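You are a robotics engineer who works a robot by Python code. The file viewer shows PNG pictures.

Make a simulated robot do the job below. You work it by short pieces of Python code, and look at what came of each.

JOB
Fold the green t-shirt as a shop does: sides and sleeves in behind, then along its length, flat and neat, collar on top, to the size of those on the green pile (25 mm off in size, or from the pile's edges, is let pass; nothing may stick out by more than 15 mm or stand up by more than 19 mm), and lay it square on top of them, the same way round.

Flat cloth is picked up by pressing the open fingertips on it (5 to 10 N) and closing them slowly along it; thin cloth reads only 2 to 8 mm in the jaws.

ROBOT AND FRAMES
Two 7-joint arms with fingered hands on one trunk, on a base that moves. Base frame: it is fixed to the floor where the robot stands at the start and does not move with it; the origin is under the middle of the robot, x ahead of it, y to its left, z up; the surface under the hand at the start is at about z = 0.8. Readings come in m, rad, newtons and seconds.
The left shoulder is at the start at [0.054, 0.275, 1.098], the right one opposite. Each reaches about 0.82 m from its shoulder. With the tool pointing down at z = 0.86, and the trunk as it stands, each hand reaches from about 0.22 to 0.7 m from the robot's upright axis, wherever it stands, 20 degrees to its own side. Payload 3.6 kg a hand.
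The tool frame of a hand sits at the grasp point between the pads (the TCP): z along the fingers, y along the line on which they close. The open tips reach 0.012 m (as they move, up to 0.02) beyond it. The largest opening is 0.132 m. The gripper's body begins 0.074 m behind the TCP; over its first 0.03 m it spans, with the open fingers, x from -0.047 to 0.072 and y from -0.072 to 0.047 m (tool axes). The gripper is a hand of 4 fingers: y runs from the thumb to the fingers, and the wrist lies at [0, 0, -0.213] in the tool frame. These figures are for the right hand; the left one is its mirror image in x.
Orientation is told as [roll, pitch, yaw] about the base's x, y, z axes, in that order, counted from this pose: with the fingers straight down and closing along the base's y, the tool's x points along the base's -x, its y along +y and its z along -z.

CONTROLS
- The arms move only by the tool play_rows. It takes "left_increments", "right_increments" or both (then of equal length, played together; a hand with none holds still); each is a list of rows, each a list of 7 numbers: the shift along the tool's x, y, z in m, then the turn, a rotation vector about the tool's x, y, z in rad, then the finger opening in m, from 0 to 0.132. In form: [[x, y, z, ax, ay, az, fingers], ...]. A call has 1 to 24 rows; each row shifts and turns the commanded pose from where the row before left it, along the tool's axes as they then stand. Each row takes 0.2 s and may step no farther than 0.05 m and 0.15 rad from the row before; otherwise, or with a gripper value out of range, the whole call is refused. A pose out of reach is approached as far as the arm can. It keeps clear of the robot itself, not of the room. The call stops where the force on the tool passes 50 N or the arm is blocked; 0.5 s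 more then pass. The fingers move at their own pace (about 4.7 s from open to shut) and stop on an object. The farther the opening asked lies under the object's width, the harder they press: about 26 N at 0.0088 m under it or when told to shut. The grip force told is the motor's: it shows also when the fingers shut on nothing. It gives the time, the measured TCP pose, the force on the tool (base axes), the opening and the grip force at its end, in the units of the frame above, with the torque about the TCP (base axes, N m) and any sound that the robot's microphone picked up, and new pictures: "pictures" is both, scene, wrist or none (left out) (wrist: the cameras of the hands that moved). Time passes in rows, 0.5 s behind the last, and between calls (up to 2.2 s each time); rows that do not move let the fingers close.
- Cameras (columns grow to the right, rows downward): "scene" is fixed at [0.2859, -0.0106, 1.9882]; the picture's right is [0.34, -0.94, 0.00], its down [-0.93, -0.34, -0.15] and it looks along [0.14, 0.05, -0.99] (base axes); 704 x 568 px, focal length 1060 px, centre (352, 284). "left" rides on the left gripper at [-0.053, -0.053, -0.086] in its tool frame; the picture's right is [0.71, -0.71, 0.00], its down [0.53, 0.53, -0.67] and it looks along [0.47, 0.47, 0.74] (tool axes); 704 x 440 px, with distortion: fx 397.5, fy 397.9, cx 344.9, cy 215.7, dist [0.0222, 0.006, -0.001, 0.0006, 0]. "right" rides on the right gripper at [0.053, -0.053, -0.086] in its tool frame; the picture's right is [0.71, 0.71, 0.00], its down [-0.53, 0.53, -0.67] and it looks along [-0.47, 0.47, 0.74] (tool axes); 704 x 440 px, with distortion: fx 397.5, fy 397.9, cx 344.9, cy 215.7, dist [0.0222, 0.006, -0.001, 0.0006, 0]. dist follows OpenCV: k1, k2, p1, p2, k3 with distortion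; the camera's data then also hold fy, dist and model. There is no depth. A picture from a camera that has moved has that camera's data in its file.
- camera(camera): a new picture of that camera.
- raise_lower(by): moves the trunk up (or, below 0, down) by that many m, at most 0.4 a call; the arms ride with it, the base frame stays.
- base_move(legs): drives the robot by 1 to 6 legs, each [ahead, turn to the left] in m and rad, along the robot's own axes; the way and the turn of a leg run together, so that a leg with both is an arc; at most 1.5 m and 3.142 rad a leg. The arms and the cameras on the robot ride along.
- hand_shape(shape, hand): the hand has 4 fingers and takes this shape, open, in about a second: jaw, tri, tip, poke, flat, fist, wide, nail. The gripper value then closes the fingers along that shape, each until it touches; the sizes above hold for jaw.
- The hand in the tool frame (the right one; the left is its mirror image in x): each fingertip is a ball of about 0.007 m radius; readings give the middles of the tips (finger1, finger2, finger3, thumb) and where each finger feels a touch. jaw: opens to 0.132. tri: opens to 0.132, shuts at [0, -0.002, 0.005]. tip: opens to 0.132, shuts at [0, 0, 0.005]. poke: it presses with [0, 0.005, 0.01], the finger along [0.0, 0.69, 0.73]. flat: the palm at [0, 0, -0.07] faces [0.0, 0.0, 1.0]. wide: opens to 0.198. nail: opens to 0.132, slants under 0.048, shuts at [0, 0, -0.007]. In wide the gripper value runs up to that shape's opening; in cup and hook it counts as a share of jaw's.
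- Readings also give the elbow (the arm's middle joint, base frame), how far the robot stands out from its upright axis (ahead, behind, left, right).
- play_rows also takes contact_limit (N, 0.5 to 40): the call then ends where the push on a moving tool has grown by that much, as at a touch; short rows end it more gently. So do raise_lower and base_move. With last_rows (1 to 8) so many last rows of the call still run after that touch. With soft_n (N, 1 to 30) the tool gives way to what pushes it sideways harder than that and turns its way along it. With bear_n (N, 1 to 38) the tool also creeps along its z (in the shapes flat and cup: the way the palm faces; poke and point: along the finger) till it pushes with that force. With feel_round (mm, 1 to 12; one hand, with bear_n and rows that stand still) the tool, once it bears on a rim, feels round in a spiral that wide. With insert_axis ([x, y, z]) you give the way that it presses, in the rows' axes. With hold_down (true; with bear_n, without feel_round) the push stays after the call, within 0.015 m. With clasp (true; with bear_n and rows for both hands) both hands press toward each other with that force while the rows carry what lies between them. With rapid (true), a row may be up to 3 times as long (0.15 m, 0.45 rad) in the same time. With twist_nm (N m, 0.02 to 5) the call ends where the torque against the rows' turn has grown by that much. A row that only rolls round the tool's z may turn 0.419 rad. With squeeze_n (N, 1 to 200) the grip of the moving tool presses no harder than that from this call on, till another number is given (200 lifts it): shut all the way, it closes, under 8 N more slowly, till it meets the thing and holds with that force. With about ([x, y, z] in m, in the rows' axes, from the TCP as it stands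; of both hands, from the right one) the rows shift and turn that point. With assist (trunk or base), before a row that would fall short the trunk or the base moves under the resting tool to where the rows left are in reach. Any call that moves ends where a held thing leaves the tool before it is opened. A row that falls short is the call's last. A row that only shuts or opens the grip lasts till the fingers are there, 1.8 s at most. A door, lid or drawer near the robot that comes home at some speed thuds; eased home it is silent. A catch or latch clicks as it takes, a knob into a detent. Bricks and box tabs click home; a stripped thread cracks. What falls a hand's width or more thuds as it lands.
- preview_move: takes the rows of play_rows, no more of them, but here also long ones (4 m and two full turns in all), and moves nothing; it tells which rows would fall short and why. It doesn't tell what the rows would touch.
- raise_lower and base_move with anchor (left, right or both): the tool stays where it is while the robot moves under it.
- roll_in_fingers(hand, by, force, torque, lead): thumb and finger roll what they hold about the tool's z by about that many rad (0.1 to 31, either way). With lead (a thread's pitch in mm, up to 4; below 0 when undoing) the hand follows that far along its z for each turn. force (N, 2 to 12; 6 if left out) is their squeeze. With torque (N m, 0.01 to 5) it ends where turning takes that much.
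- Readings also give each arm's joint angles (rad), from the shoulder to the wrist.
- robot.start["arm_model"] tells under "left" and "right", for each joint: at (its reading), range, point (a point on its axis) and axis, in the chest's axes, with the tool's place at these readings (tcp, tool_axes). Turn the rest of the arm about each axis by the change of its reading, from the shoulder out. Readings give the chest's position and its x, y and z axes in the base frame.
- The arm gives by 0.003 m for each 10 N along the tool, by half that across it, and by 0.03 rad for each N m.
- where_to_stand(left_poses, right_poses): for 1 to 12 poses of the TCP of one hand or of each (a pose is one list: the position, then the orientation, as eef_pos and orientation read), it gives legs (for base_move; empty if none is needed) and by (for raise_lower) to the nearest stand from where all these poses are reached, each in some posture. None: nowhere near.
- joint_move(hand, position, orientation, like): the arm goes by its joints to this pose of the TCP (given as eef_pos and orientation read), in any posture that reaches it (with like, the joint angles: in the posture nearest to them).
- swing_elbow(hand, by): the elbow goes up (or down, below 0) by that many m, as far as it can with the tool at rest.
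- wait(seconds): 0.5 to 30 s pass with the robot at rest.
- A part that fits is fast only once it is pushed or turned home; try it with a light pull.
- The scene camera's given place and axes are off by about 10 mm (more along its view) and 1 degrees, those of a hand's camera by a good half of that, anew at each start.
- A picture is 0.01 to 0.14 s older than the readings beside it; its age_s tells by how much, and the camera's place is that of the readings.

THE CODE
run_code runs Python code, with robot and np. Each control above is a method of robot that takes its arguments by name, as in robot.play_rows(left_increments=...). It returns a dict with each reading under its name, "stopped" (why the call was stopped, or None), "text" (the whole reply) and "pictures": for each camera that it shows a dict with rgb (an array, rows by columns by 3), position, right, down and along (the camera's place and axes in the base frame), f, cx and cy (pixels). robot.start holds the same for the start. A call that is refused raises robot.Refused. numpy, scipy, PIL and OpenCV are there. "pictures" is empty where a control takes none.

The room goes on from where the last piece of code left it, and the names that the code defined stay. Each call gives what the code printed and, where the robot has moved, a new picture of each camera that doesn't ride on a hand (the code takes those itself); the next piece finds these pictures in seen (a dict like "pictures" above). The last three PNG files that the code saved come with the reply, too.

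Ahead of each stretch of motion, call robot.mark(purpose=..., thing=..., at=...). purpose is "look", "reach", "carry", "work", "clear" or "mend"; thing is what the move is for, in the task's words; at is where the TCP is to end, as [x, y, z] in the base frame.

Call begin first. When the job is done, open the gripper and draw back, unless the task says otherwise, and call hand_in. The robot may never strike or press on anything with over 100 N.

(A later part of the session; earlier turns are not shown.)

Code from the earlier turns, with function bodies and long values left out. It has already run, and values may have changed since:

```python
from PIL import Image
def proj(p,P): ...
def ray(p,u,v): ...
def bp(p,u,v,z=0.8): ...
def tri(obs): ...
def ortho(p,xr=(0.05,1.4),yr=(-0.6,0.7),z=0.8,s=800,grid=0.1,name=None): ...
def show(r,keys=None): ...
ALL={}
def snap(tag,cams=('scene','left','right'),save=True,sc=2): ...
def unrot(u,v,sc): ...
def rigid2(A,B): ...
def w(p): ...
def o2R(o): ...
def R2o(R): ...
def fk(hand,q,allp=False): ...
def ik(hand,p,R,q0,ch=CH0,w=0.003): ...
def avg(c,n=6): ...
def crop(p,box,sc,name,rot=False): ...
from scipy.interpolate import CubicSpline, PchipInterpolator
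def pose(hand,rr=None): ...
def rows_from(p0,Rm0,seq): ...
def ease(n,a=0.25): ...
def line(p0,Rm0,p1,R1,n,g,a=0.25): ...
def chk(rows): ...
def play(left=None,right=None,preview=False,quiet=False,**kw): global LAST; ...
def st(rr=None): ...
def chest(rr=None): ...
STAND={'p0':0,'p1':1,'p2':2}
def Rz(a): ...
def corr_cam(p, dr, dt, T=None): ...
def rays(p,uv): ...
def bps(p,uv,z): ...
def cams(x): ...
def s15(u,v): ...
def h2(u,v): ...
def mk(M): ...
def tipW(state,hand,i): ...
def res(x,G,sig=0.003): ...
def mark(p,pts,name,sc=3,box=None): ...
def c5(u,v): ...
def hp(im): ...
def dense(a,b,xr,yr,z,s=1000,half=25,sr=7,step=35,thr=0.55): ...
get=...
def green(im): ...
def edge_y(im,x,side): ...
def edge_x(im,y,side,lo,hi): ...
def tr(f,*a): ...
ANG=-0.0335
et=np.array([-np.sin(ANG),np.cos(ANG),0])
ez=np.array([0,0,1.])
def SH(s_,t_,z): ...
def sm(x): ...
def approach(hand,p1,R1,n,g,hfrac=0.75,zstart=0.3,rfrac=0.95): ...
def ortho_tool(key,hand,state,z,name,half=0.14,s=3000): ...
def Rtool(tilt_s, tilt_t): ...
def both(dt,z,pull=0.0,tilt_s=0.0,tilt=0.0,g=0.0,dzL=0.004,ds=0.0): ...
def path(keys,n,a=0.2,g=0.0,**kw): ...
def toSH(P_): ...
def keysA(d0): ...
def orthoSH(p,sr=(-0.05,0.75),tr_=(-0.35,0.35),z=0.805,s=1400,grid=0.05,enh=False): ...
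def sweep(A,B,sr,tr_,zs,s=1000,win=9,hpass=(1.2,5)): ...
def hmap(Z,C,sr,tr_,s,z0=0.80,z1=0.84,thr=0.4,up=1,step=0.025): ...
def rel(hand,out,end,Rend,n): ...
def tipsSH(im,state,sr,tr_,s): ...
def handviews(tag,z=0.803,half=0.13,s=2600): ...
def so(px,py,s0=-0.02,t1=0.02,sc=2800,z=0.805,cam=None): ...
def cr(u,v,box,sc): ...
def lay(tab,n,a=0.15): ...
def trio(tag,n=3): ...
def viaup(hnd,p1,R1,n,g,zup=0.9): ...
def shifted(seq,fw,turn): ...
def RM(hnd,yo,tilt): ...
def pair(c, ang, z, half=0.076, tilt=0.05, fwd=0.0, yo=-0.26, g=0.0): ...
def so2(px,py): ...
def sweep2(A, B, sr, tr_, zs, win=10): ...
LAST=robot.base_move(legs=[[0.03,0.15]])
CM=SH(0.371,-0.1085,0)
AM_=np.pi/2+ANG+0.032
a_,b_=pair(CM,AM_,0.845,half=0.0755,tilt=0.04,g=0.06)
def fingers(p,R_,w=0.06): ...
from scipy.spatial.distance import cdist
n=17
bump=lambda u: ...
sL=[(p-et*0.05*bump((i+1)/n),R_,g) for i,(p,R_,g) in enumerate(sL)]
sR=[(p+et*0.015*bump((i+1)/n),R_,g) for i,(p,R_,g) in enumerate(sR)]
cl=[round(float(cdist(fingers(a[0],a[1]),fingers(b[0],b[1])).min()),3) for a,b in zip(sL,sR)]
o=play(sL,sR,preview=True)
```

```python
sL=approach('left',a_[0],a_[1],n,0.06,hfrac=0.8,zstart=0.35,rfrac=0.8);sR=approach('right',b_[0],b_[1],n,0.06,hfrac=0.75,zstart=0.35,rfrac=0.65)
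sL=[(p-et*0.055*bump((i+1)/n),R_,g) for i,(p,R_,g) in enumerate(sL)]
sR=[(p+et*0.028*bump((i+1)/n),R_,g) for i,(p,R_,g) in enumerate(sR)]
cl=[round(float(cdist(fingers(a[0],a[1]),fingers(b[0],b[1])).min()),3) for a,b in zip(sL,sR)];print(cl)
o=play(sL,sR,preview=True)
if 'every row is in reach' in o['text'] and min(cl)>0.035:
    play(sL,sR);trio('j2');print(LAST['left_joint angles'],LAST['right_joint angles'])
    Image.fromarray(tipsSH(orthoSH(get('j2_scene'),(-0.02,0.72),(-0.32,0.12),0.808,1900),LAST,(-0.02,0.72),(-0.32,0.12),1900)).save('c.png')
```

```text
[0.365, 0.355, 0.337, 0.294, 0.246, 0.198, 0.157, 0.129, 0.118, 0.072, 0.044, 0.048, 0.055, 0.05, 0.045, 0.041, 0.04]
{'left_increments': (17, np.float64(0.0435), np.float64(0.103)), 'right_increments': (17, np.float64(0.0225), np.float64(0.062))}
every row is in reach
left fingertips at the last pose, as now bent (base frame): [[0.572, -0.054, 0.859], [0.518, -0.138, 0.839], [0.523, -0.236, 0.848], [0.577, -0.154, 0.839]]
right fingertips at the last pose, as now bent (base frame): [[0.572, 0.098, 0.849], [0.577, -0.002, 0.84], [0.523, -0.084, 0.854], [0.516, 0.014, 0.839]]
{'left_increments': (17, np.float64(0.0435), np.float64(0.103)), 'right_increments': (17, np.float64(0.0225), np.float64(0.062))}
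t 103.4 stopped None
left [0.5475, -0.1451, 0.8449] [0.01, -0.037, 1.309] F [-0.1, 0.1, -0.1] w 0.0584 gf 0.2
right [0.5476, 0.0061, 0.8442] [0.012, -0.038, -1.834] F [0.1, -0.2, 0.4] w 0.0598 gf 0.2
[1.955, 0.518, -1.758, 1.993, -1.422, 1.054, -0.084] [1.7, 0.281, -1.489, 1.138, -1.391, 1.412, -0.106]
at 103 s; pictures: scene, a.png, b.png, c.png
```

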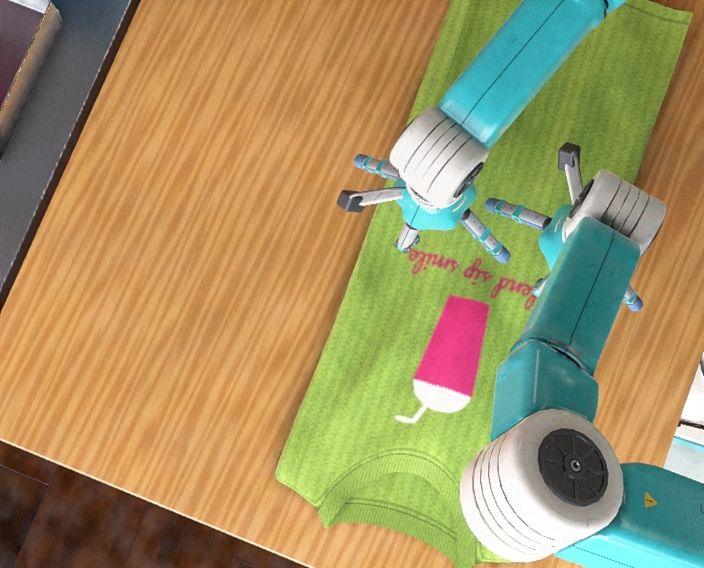

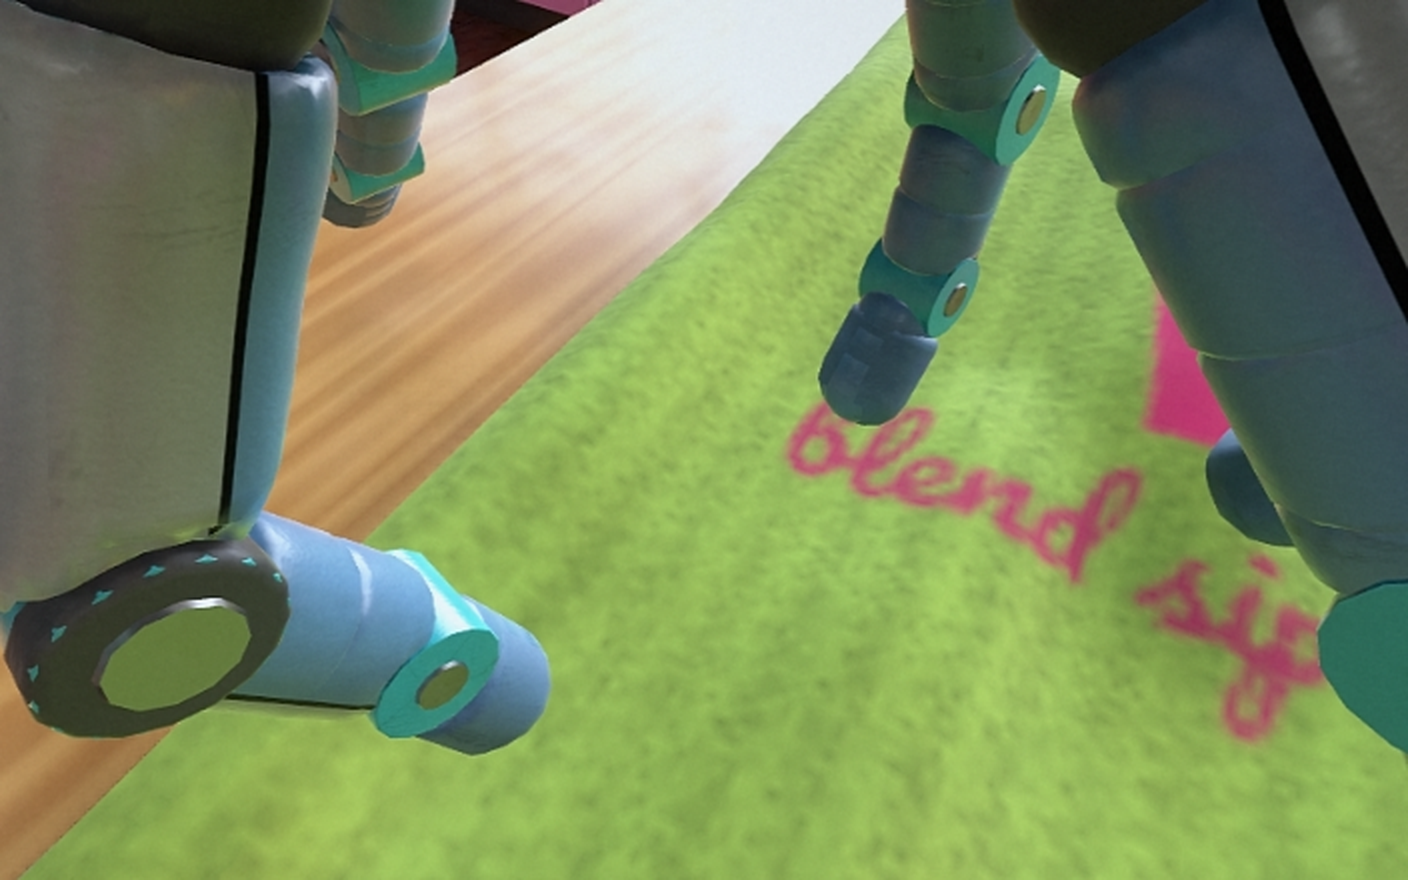

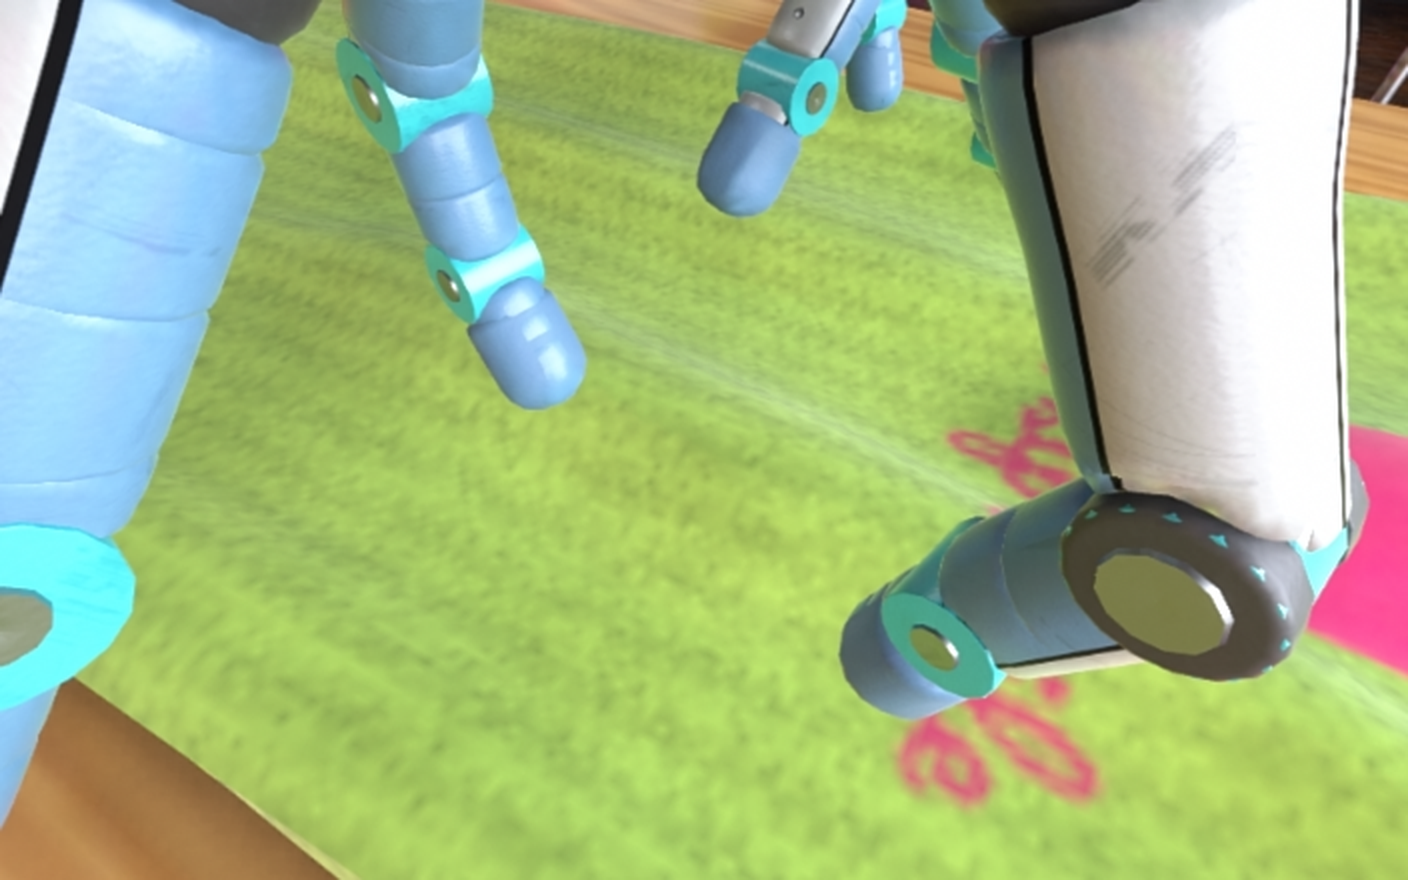

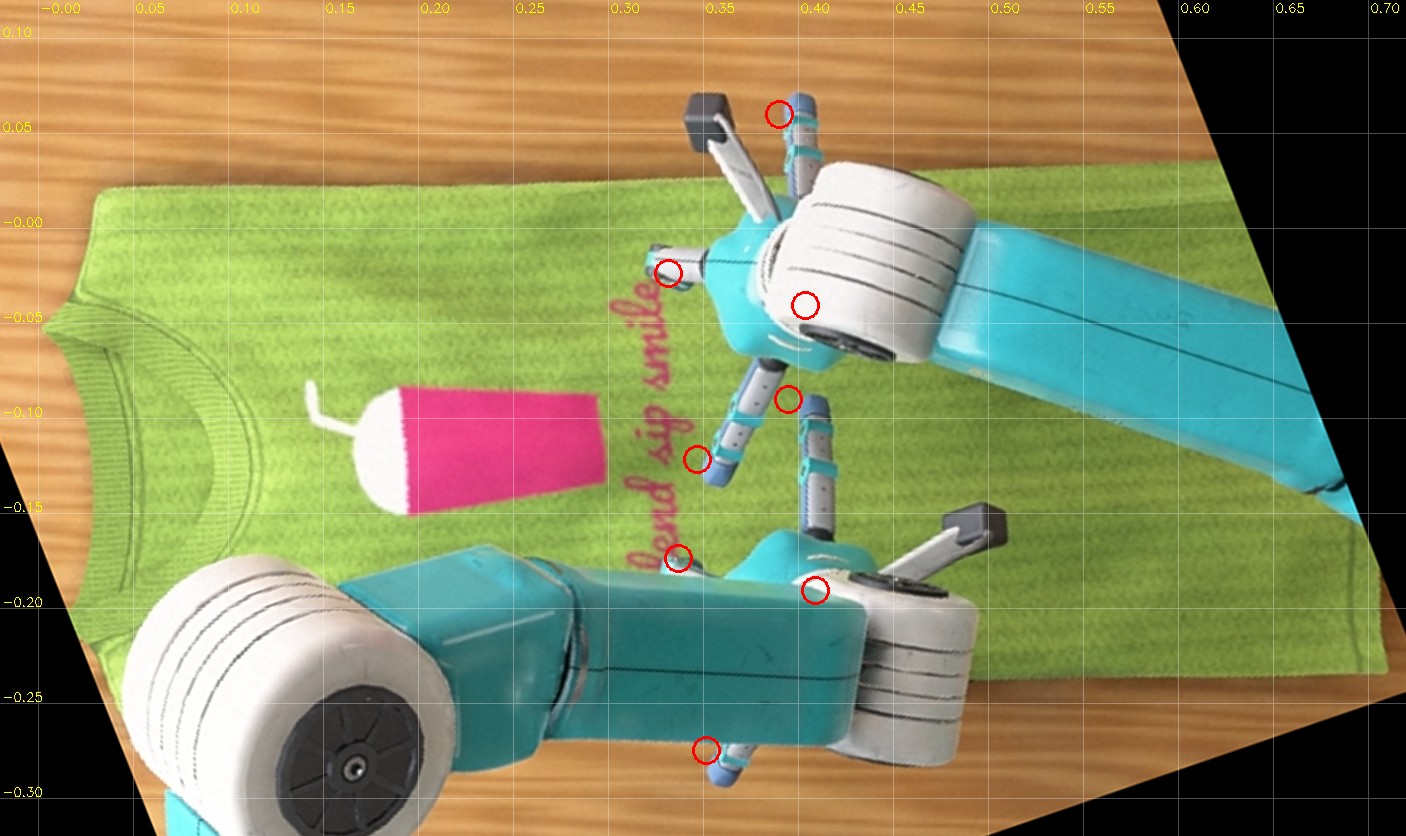

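```python
robot.mark(purpose='reach',thing='green t-shirt: pinch the middle of its length',at=[0.548,0.006,0.812])
a_,b_=pair(CM,AM_,0.821,half=0.0755,tilt=0.02,g=0.06)
tL=a_[0]+ez*0.003;tR=b_[0]
gs=[0.06]*6+[0.055,0.05,0.045,0.040,0.035,0.030,0.025,0.020,0.015,0.010,0.005,0.0,0.0]
sL=line(*pose('left'),tL,a_[1],3,0.06)+[(tL,a_[1],g) for g in gs]
sR=line(*pose('right'),tR,b_[1],3,0.06)+[(tR,b_[1],g) for g in gs]
play(sL,sR,bear_n=8);print(LAST['left_fingertips'],LAST['right_fingertips'])
trio('j3');Image.fromarray(orthoSH(get('j3_scene'),(-0.02,0.72),(-0.32,0.12),0.808,1900)).save('c.png')
```

```text
{'left_increments': (22, np.float64(0.0079), np.float64(0.007)), 'right_increments': (22, np.float64(0.0088), np.float64(0.008))}
t 111.7 stopped None
left [0.5484, -0.1462, 0.8154] [0.003, -0.026, 1.309] F [1.1, -0.5, 7.8] w 0.0162 gf 26.2
right [0.5469, 0.004, 0.81] [0.002, -0.018, -1.833] F [-1.1, 0.2, 7.7] w 0.0168 gf 25.8
[[-0.0761, -0.0002, 0.0038], [-0.0002, 0.0072, 0.0008], [0.0764, 0.0, 0.0052], [0.0004, -0.0073, 0.0015]] [[0.0773, 0.0004, 0.003], [0.0004, 0.0072, 0.001], [-0.076, 0.0, 0.0043], [0.001, -0.0075, 0.0024]]
at 112 s; pictures: scene, a.png, b.png, c.png
```

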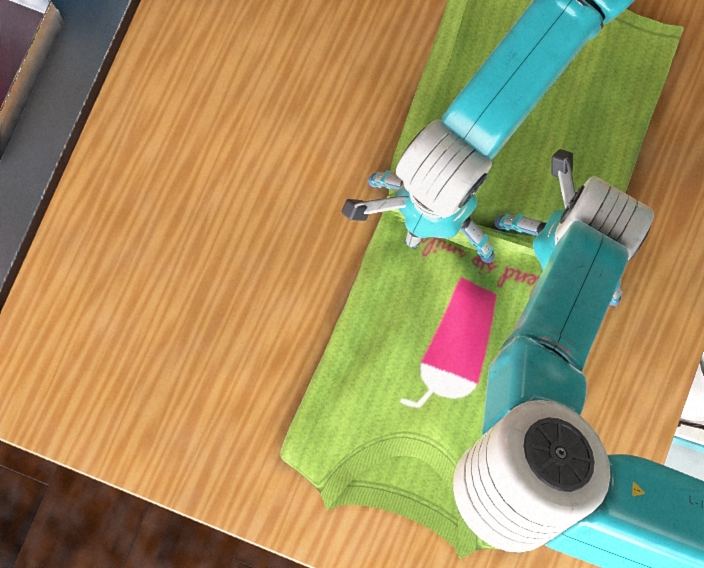

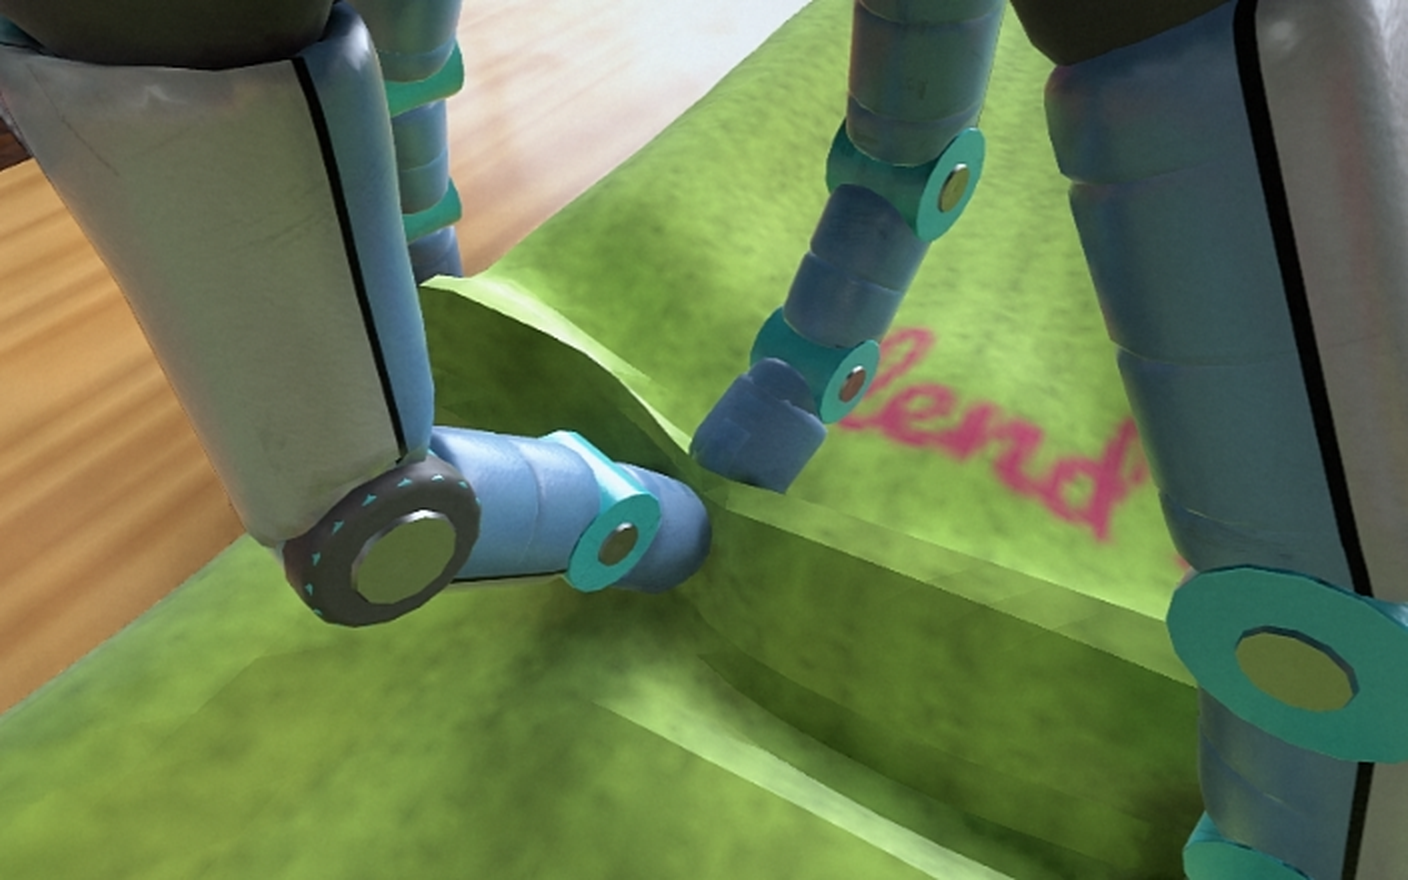

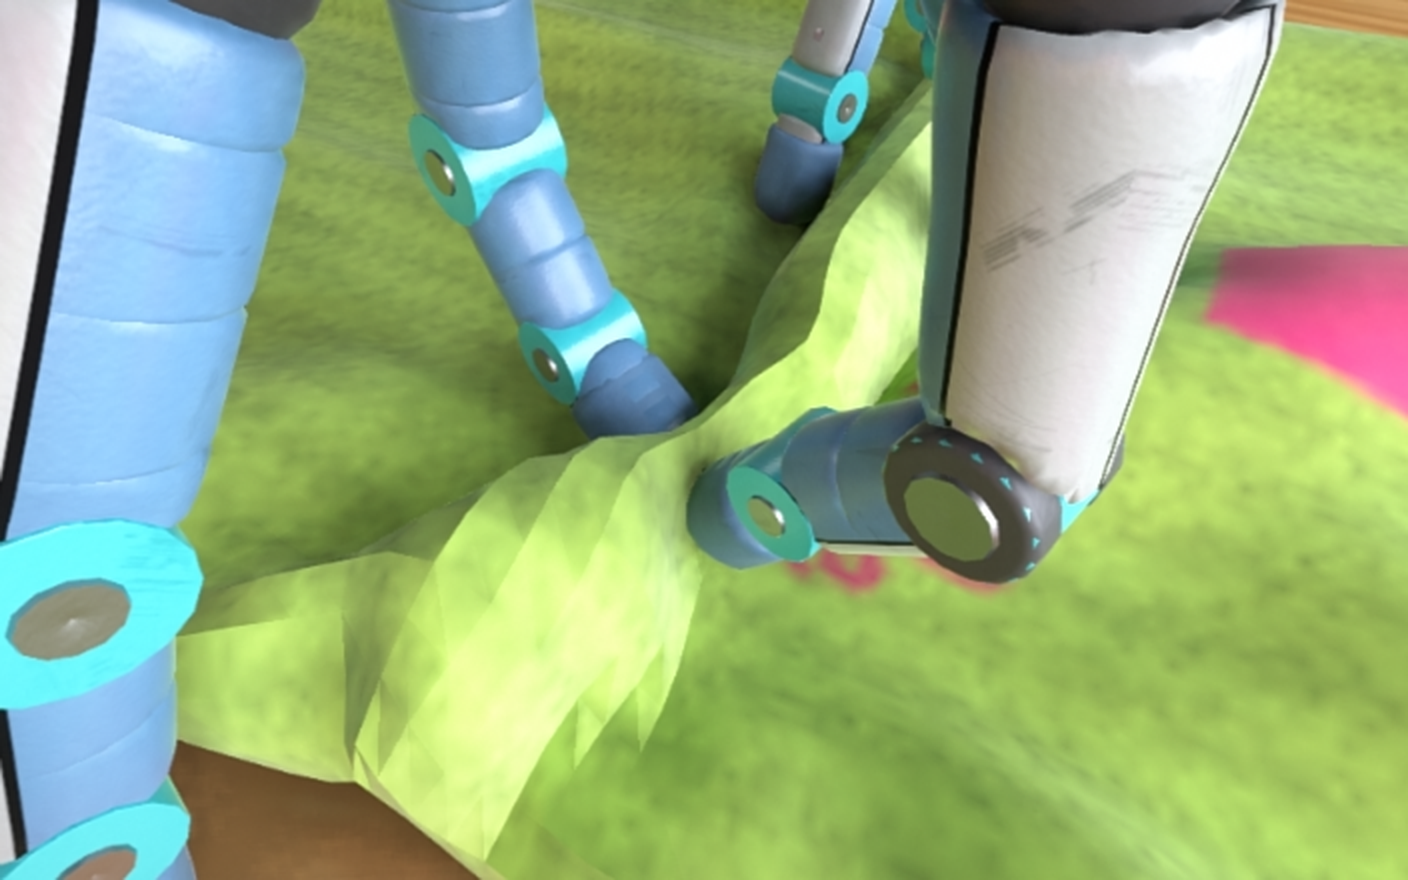

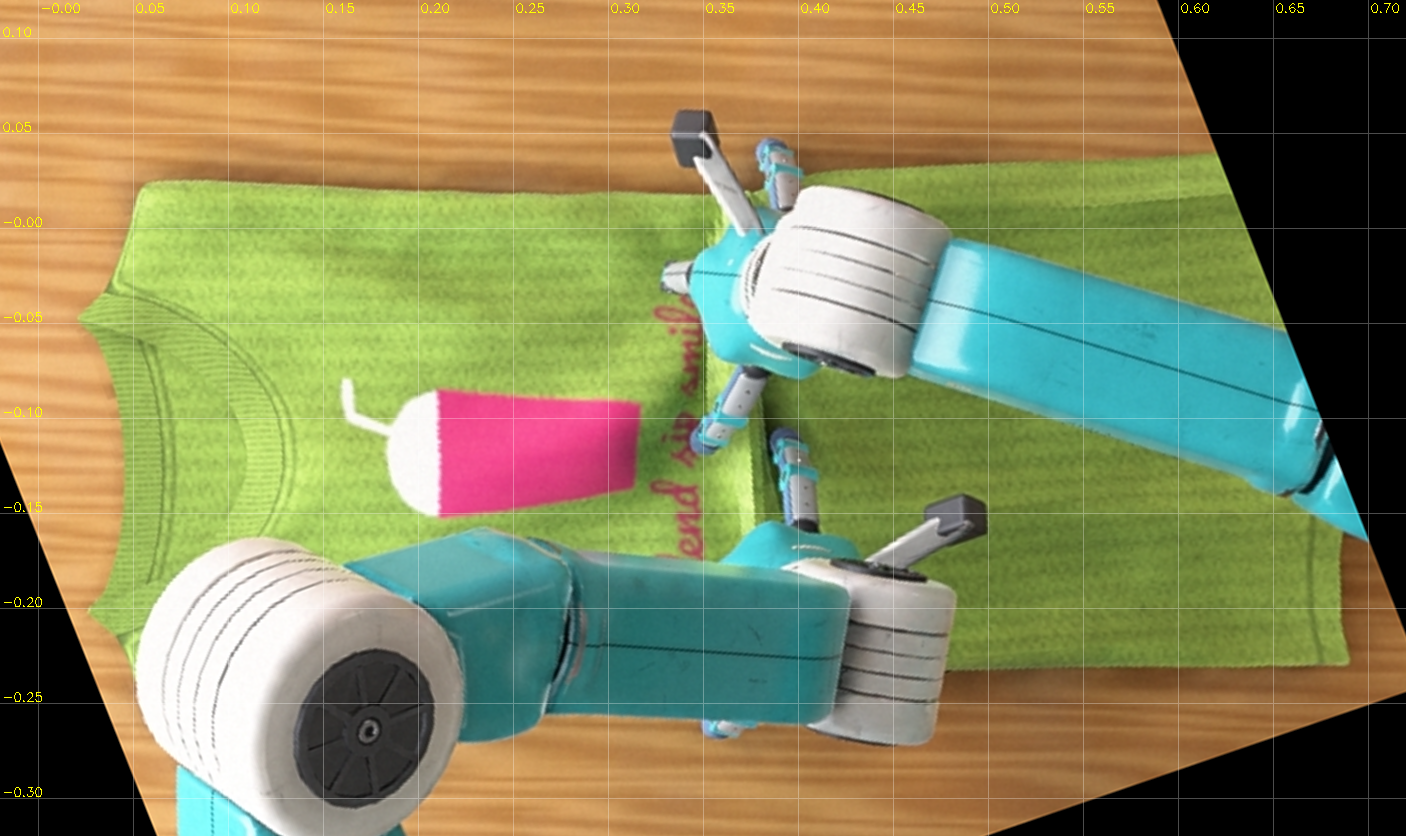

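```python
pL,_=pose('left');pR,_=pose('right');CM=(pL+pR)/2;AM_=np.arctan2(*(pR-pL)[[1,0]]);HALF=np.linalg.norm((pR-pL)[:2])/2;print(CM,AM_,HALF)
def pairpath(keys,n,a=0.2,dzL=0.004):
    # keys: x,y,z,ang,half,tilt,fwd
    K=np.array(keys,float);d=np.r_[0,np.cumsum(np.linalg.norm(np.diff(K[:,:3],axis=0),axis=1)+0.15*np.abs(np.diff(K[:,3]))+0.1*np.abs(np.diff(K[:,6]))+1e-6)];d/=d[-1]
    f=PchipInterpolator(d,K);L_=[];R_=[]
    for u in ease(n,a):
        k=f(min(u,1));l,r_=pair(k[:2],k[3],k[2],half=k[4],tilt=k[5],fwd=k[6]);L_.append((l[0]+ez*dzL,l[1],0.0));R_.append(r_)
    return L_,R_
robot.mark(purpose='work',thing='green t-shirt: fold along its length',at=[0.547,0.004,1.2])
sL,sR=pairpath([(*CM[:2],0.81,AM_,HALF,0.02,0),(*CM[:2],0.94,AM_,HALF+0.001,0.08,0)],9)
play(sL,sR)
trio('j4');Image.fromarray(orthoSH(get('j4_scene'),(-0.02,0.72),(-0.32,0.12),0.808,1900)).save('c.png')
```

```text
[ 0.54765 -0.0711   0.8127 ] 1.5807826792319868 0.07510374491328645
{'left_increments': (9, np.float64(0.0166), np.float64(0.013)), 'right_increments': (9, np.float64(0.0166), np.float64(0.014))}
t 114.0 stopped None
left [0.548, -0.1461, 0.9415] [0.021, -0.066, 1.324] F [0.1, 0.3, -0.3] w 0.0158 gf 25.7
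right [0.5479, 0.0056, 0.9364] [0.023, -0.084, -1.819] F [0.1, -0.2, -0.3] w 0.0166 gf 26.0
at 114 s; pictures: scene, a.png, b.png, c.png
```

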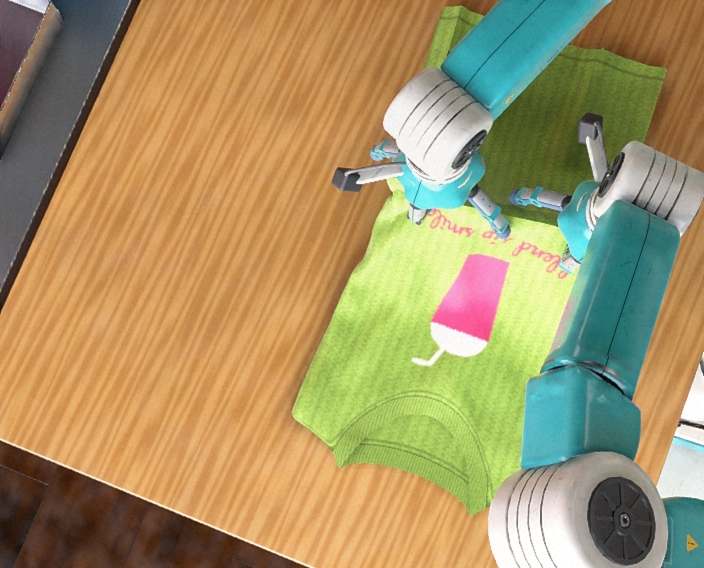

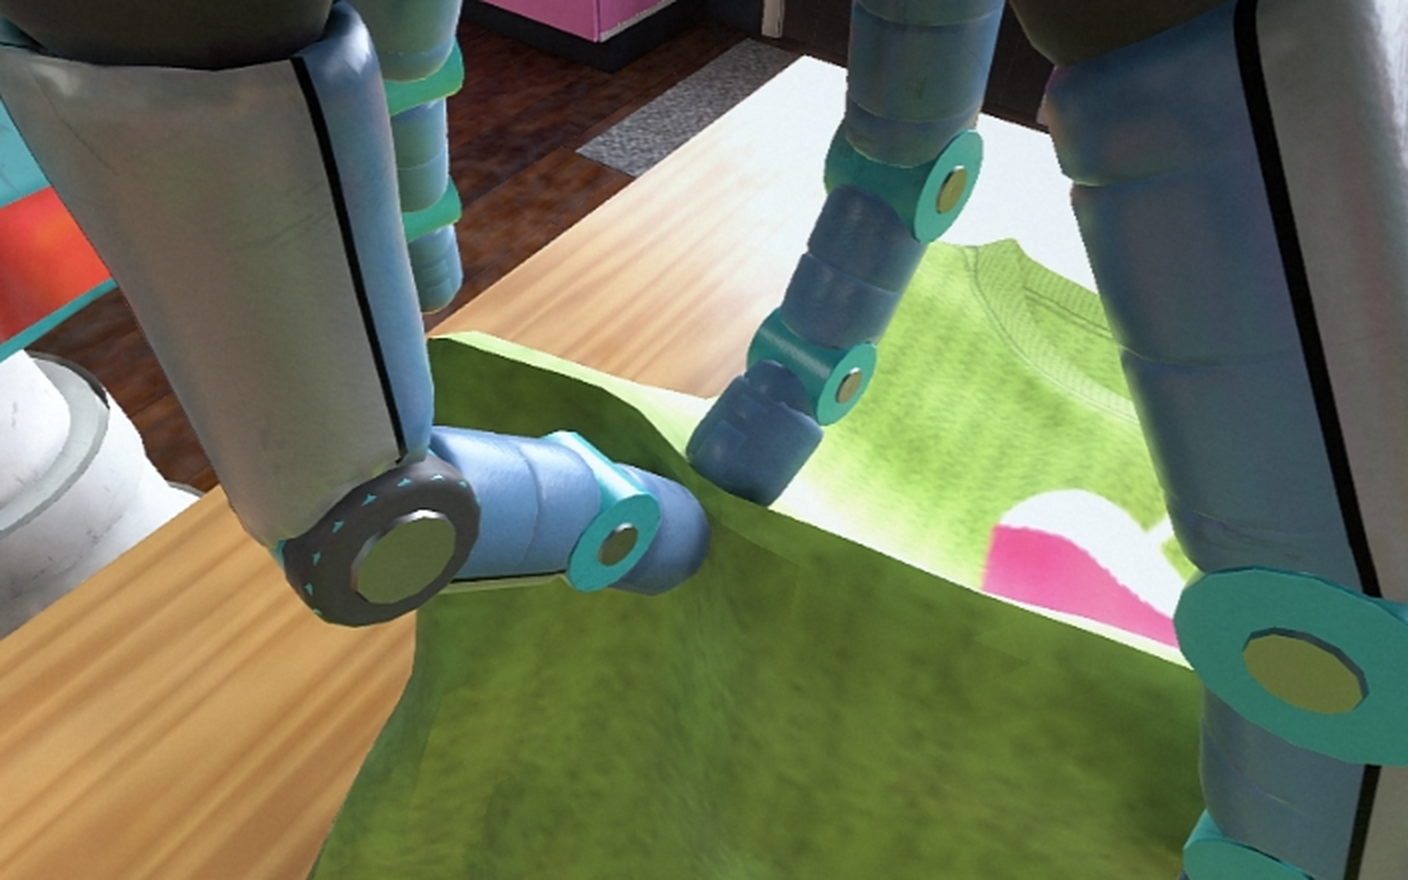

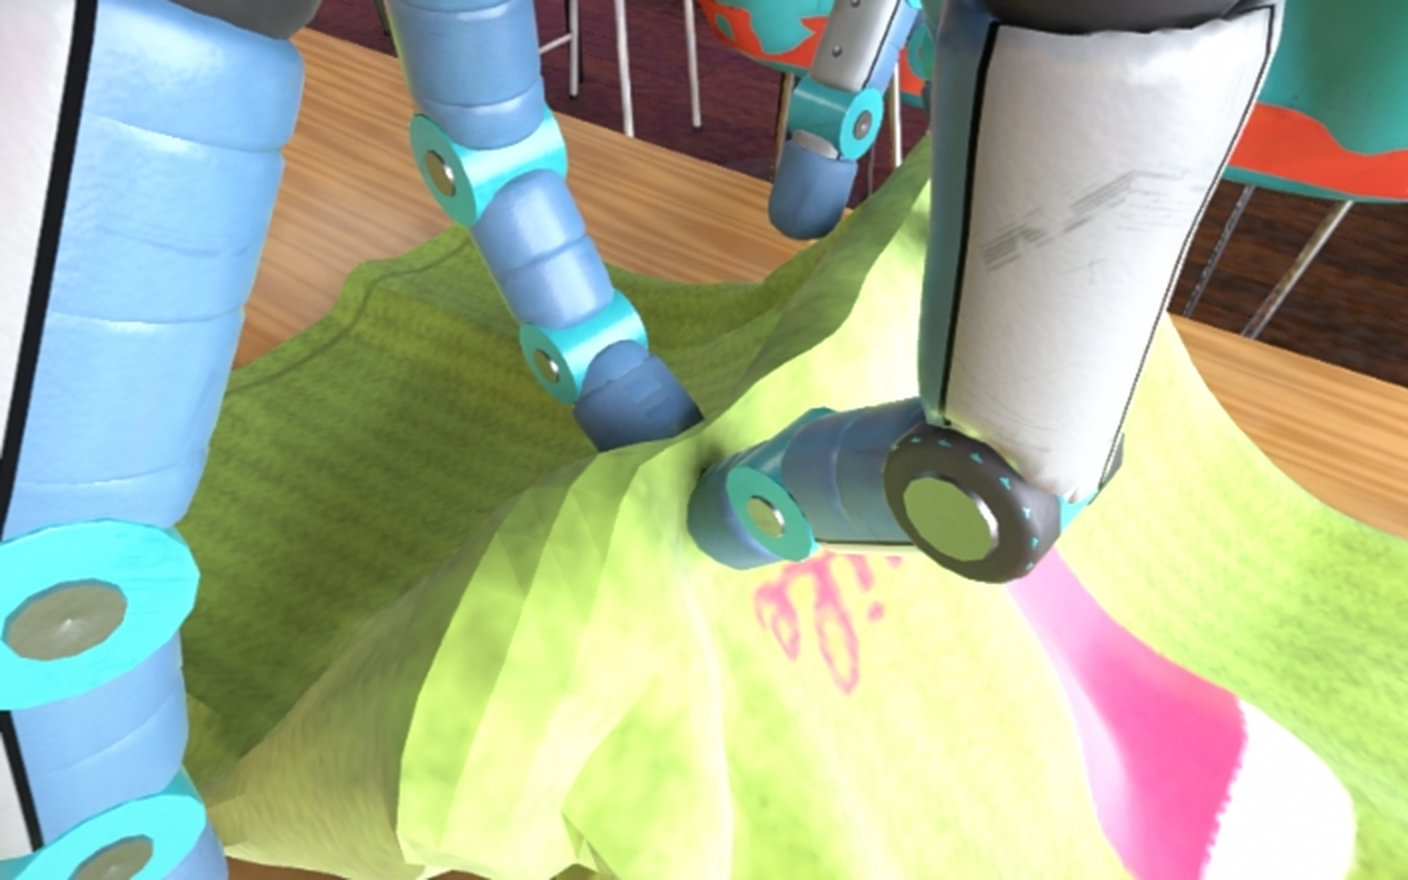

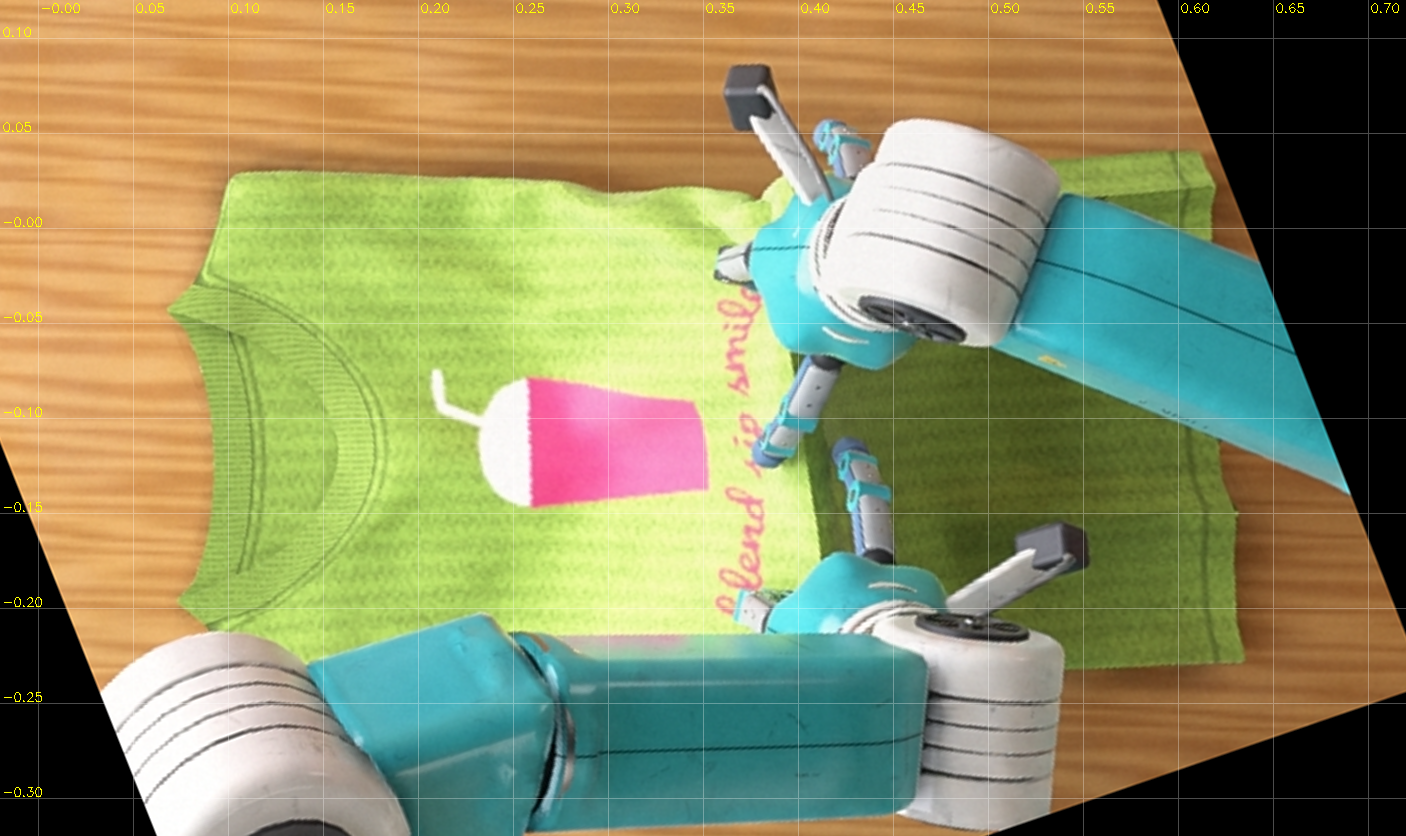

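```python
sL,sR=pairpath([(*CM[:2],0.937,AM_,HALF+0.001,0.08,0),(*CM[:2],1.05,AM_,HALF+0.001,0.08,0)],7)
o=play(sL,sR,preview=True)
if 'every row is in reach' in o['text']:
    play(sL,sR)
    LAST=robot.raise_lower(by=0.19);st();show(LAST,['chest','trunk'])
    trio('j5');Image.fromarray(ALL['j5_scene']['rgb']).resize((1408,1136),Image.LANCZOS).save('c.png')
```

```text
{'left_increments': (7, np.float64(0.0188), np.float64(0.012)), 'right_increments': (7, np.float64(0.0188), np.float64(0.008))}
every row is in reach
left fingertips at the last pose, as now bent (base frame): [[0.567, -0.076, 1.055], [0.542, -0.147, 1.052], [0.529, -0.221, 1.043], [0.557, -0.15, 1.051]]
right fingertips at the last pose, as now bent (base frame): [[0.565, 0.076, 1.04], [0.553, 0.002, 1.048], [0.527, -0.07, 1.051], [0.537, 0.006, 1.047]]
{'left_increments': (7, np.float64(0.0188), np.float64(0.012)), 'right_increments': (7, np.float64(0.0188), np.float64(0.008))}
t 116.7 stopped None
left [0.5479, -0.1484, 1.0534] [0.023, -0.084, 1.314] F [0.2, 0.0, -0.6] w 0.0155 gf 26.4
right [0.5462, 0.0049, 1.0491] [0.018, -0.077, -1.818] F [-0.1, -0.3, -0.4] w 0.0166 gf 26.0
t 120.0 stopped None
left [0.5486, -0.1472, 1.2425] [0.023, -0.086, 1.314] F [0.1, -0.2, -0.5] w 0.0155 gf 25.9
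right [0.5466, 0.0053, 1.2378] [0.021, -0.066, -1.82] F [0.2, -0.2, -0.6] w 0.0166 gf 25.9
trunk travel left (down, up) [-0.541, 0.135]
chest position [0.5839, -0.4832, 1.2632]
chest axes [[-0.0306, 0.9995, -0.0063], [-0.9995, -0.0306, 0.0], [-0.0002, 0.0063, 1.0]]
at 121 s; pictures: scene, a.png, b.png, c.png
```

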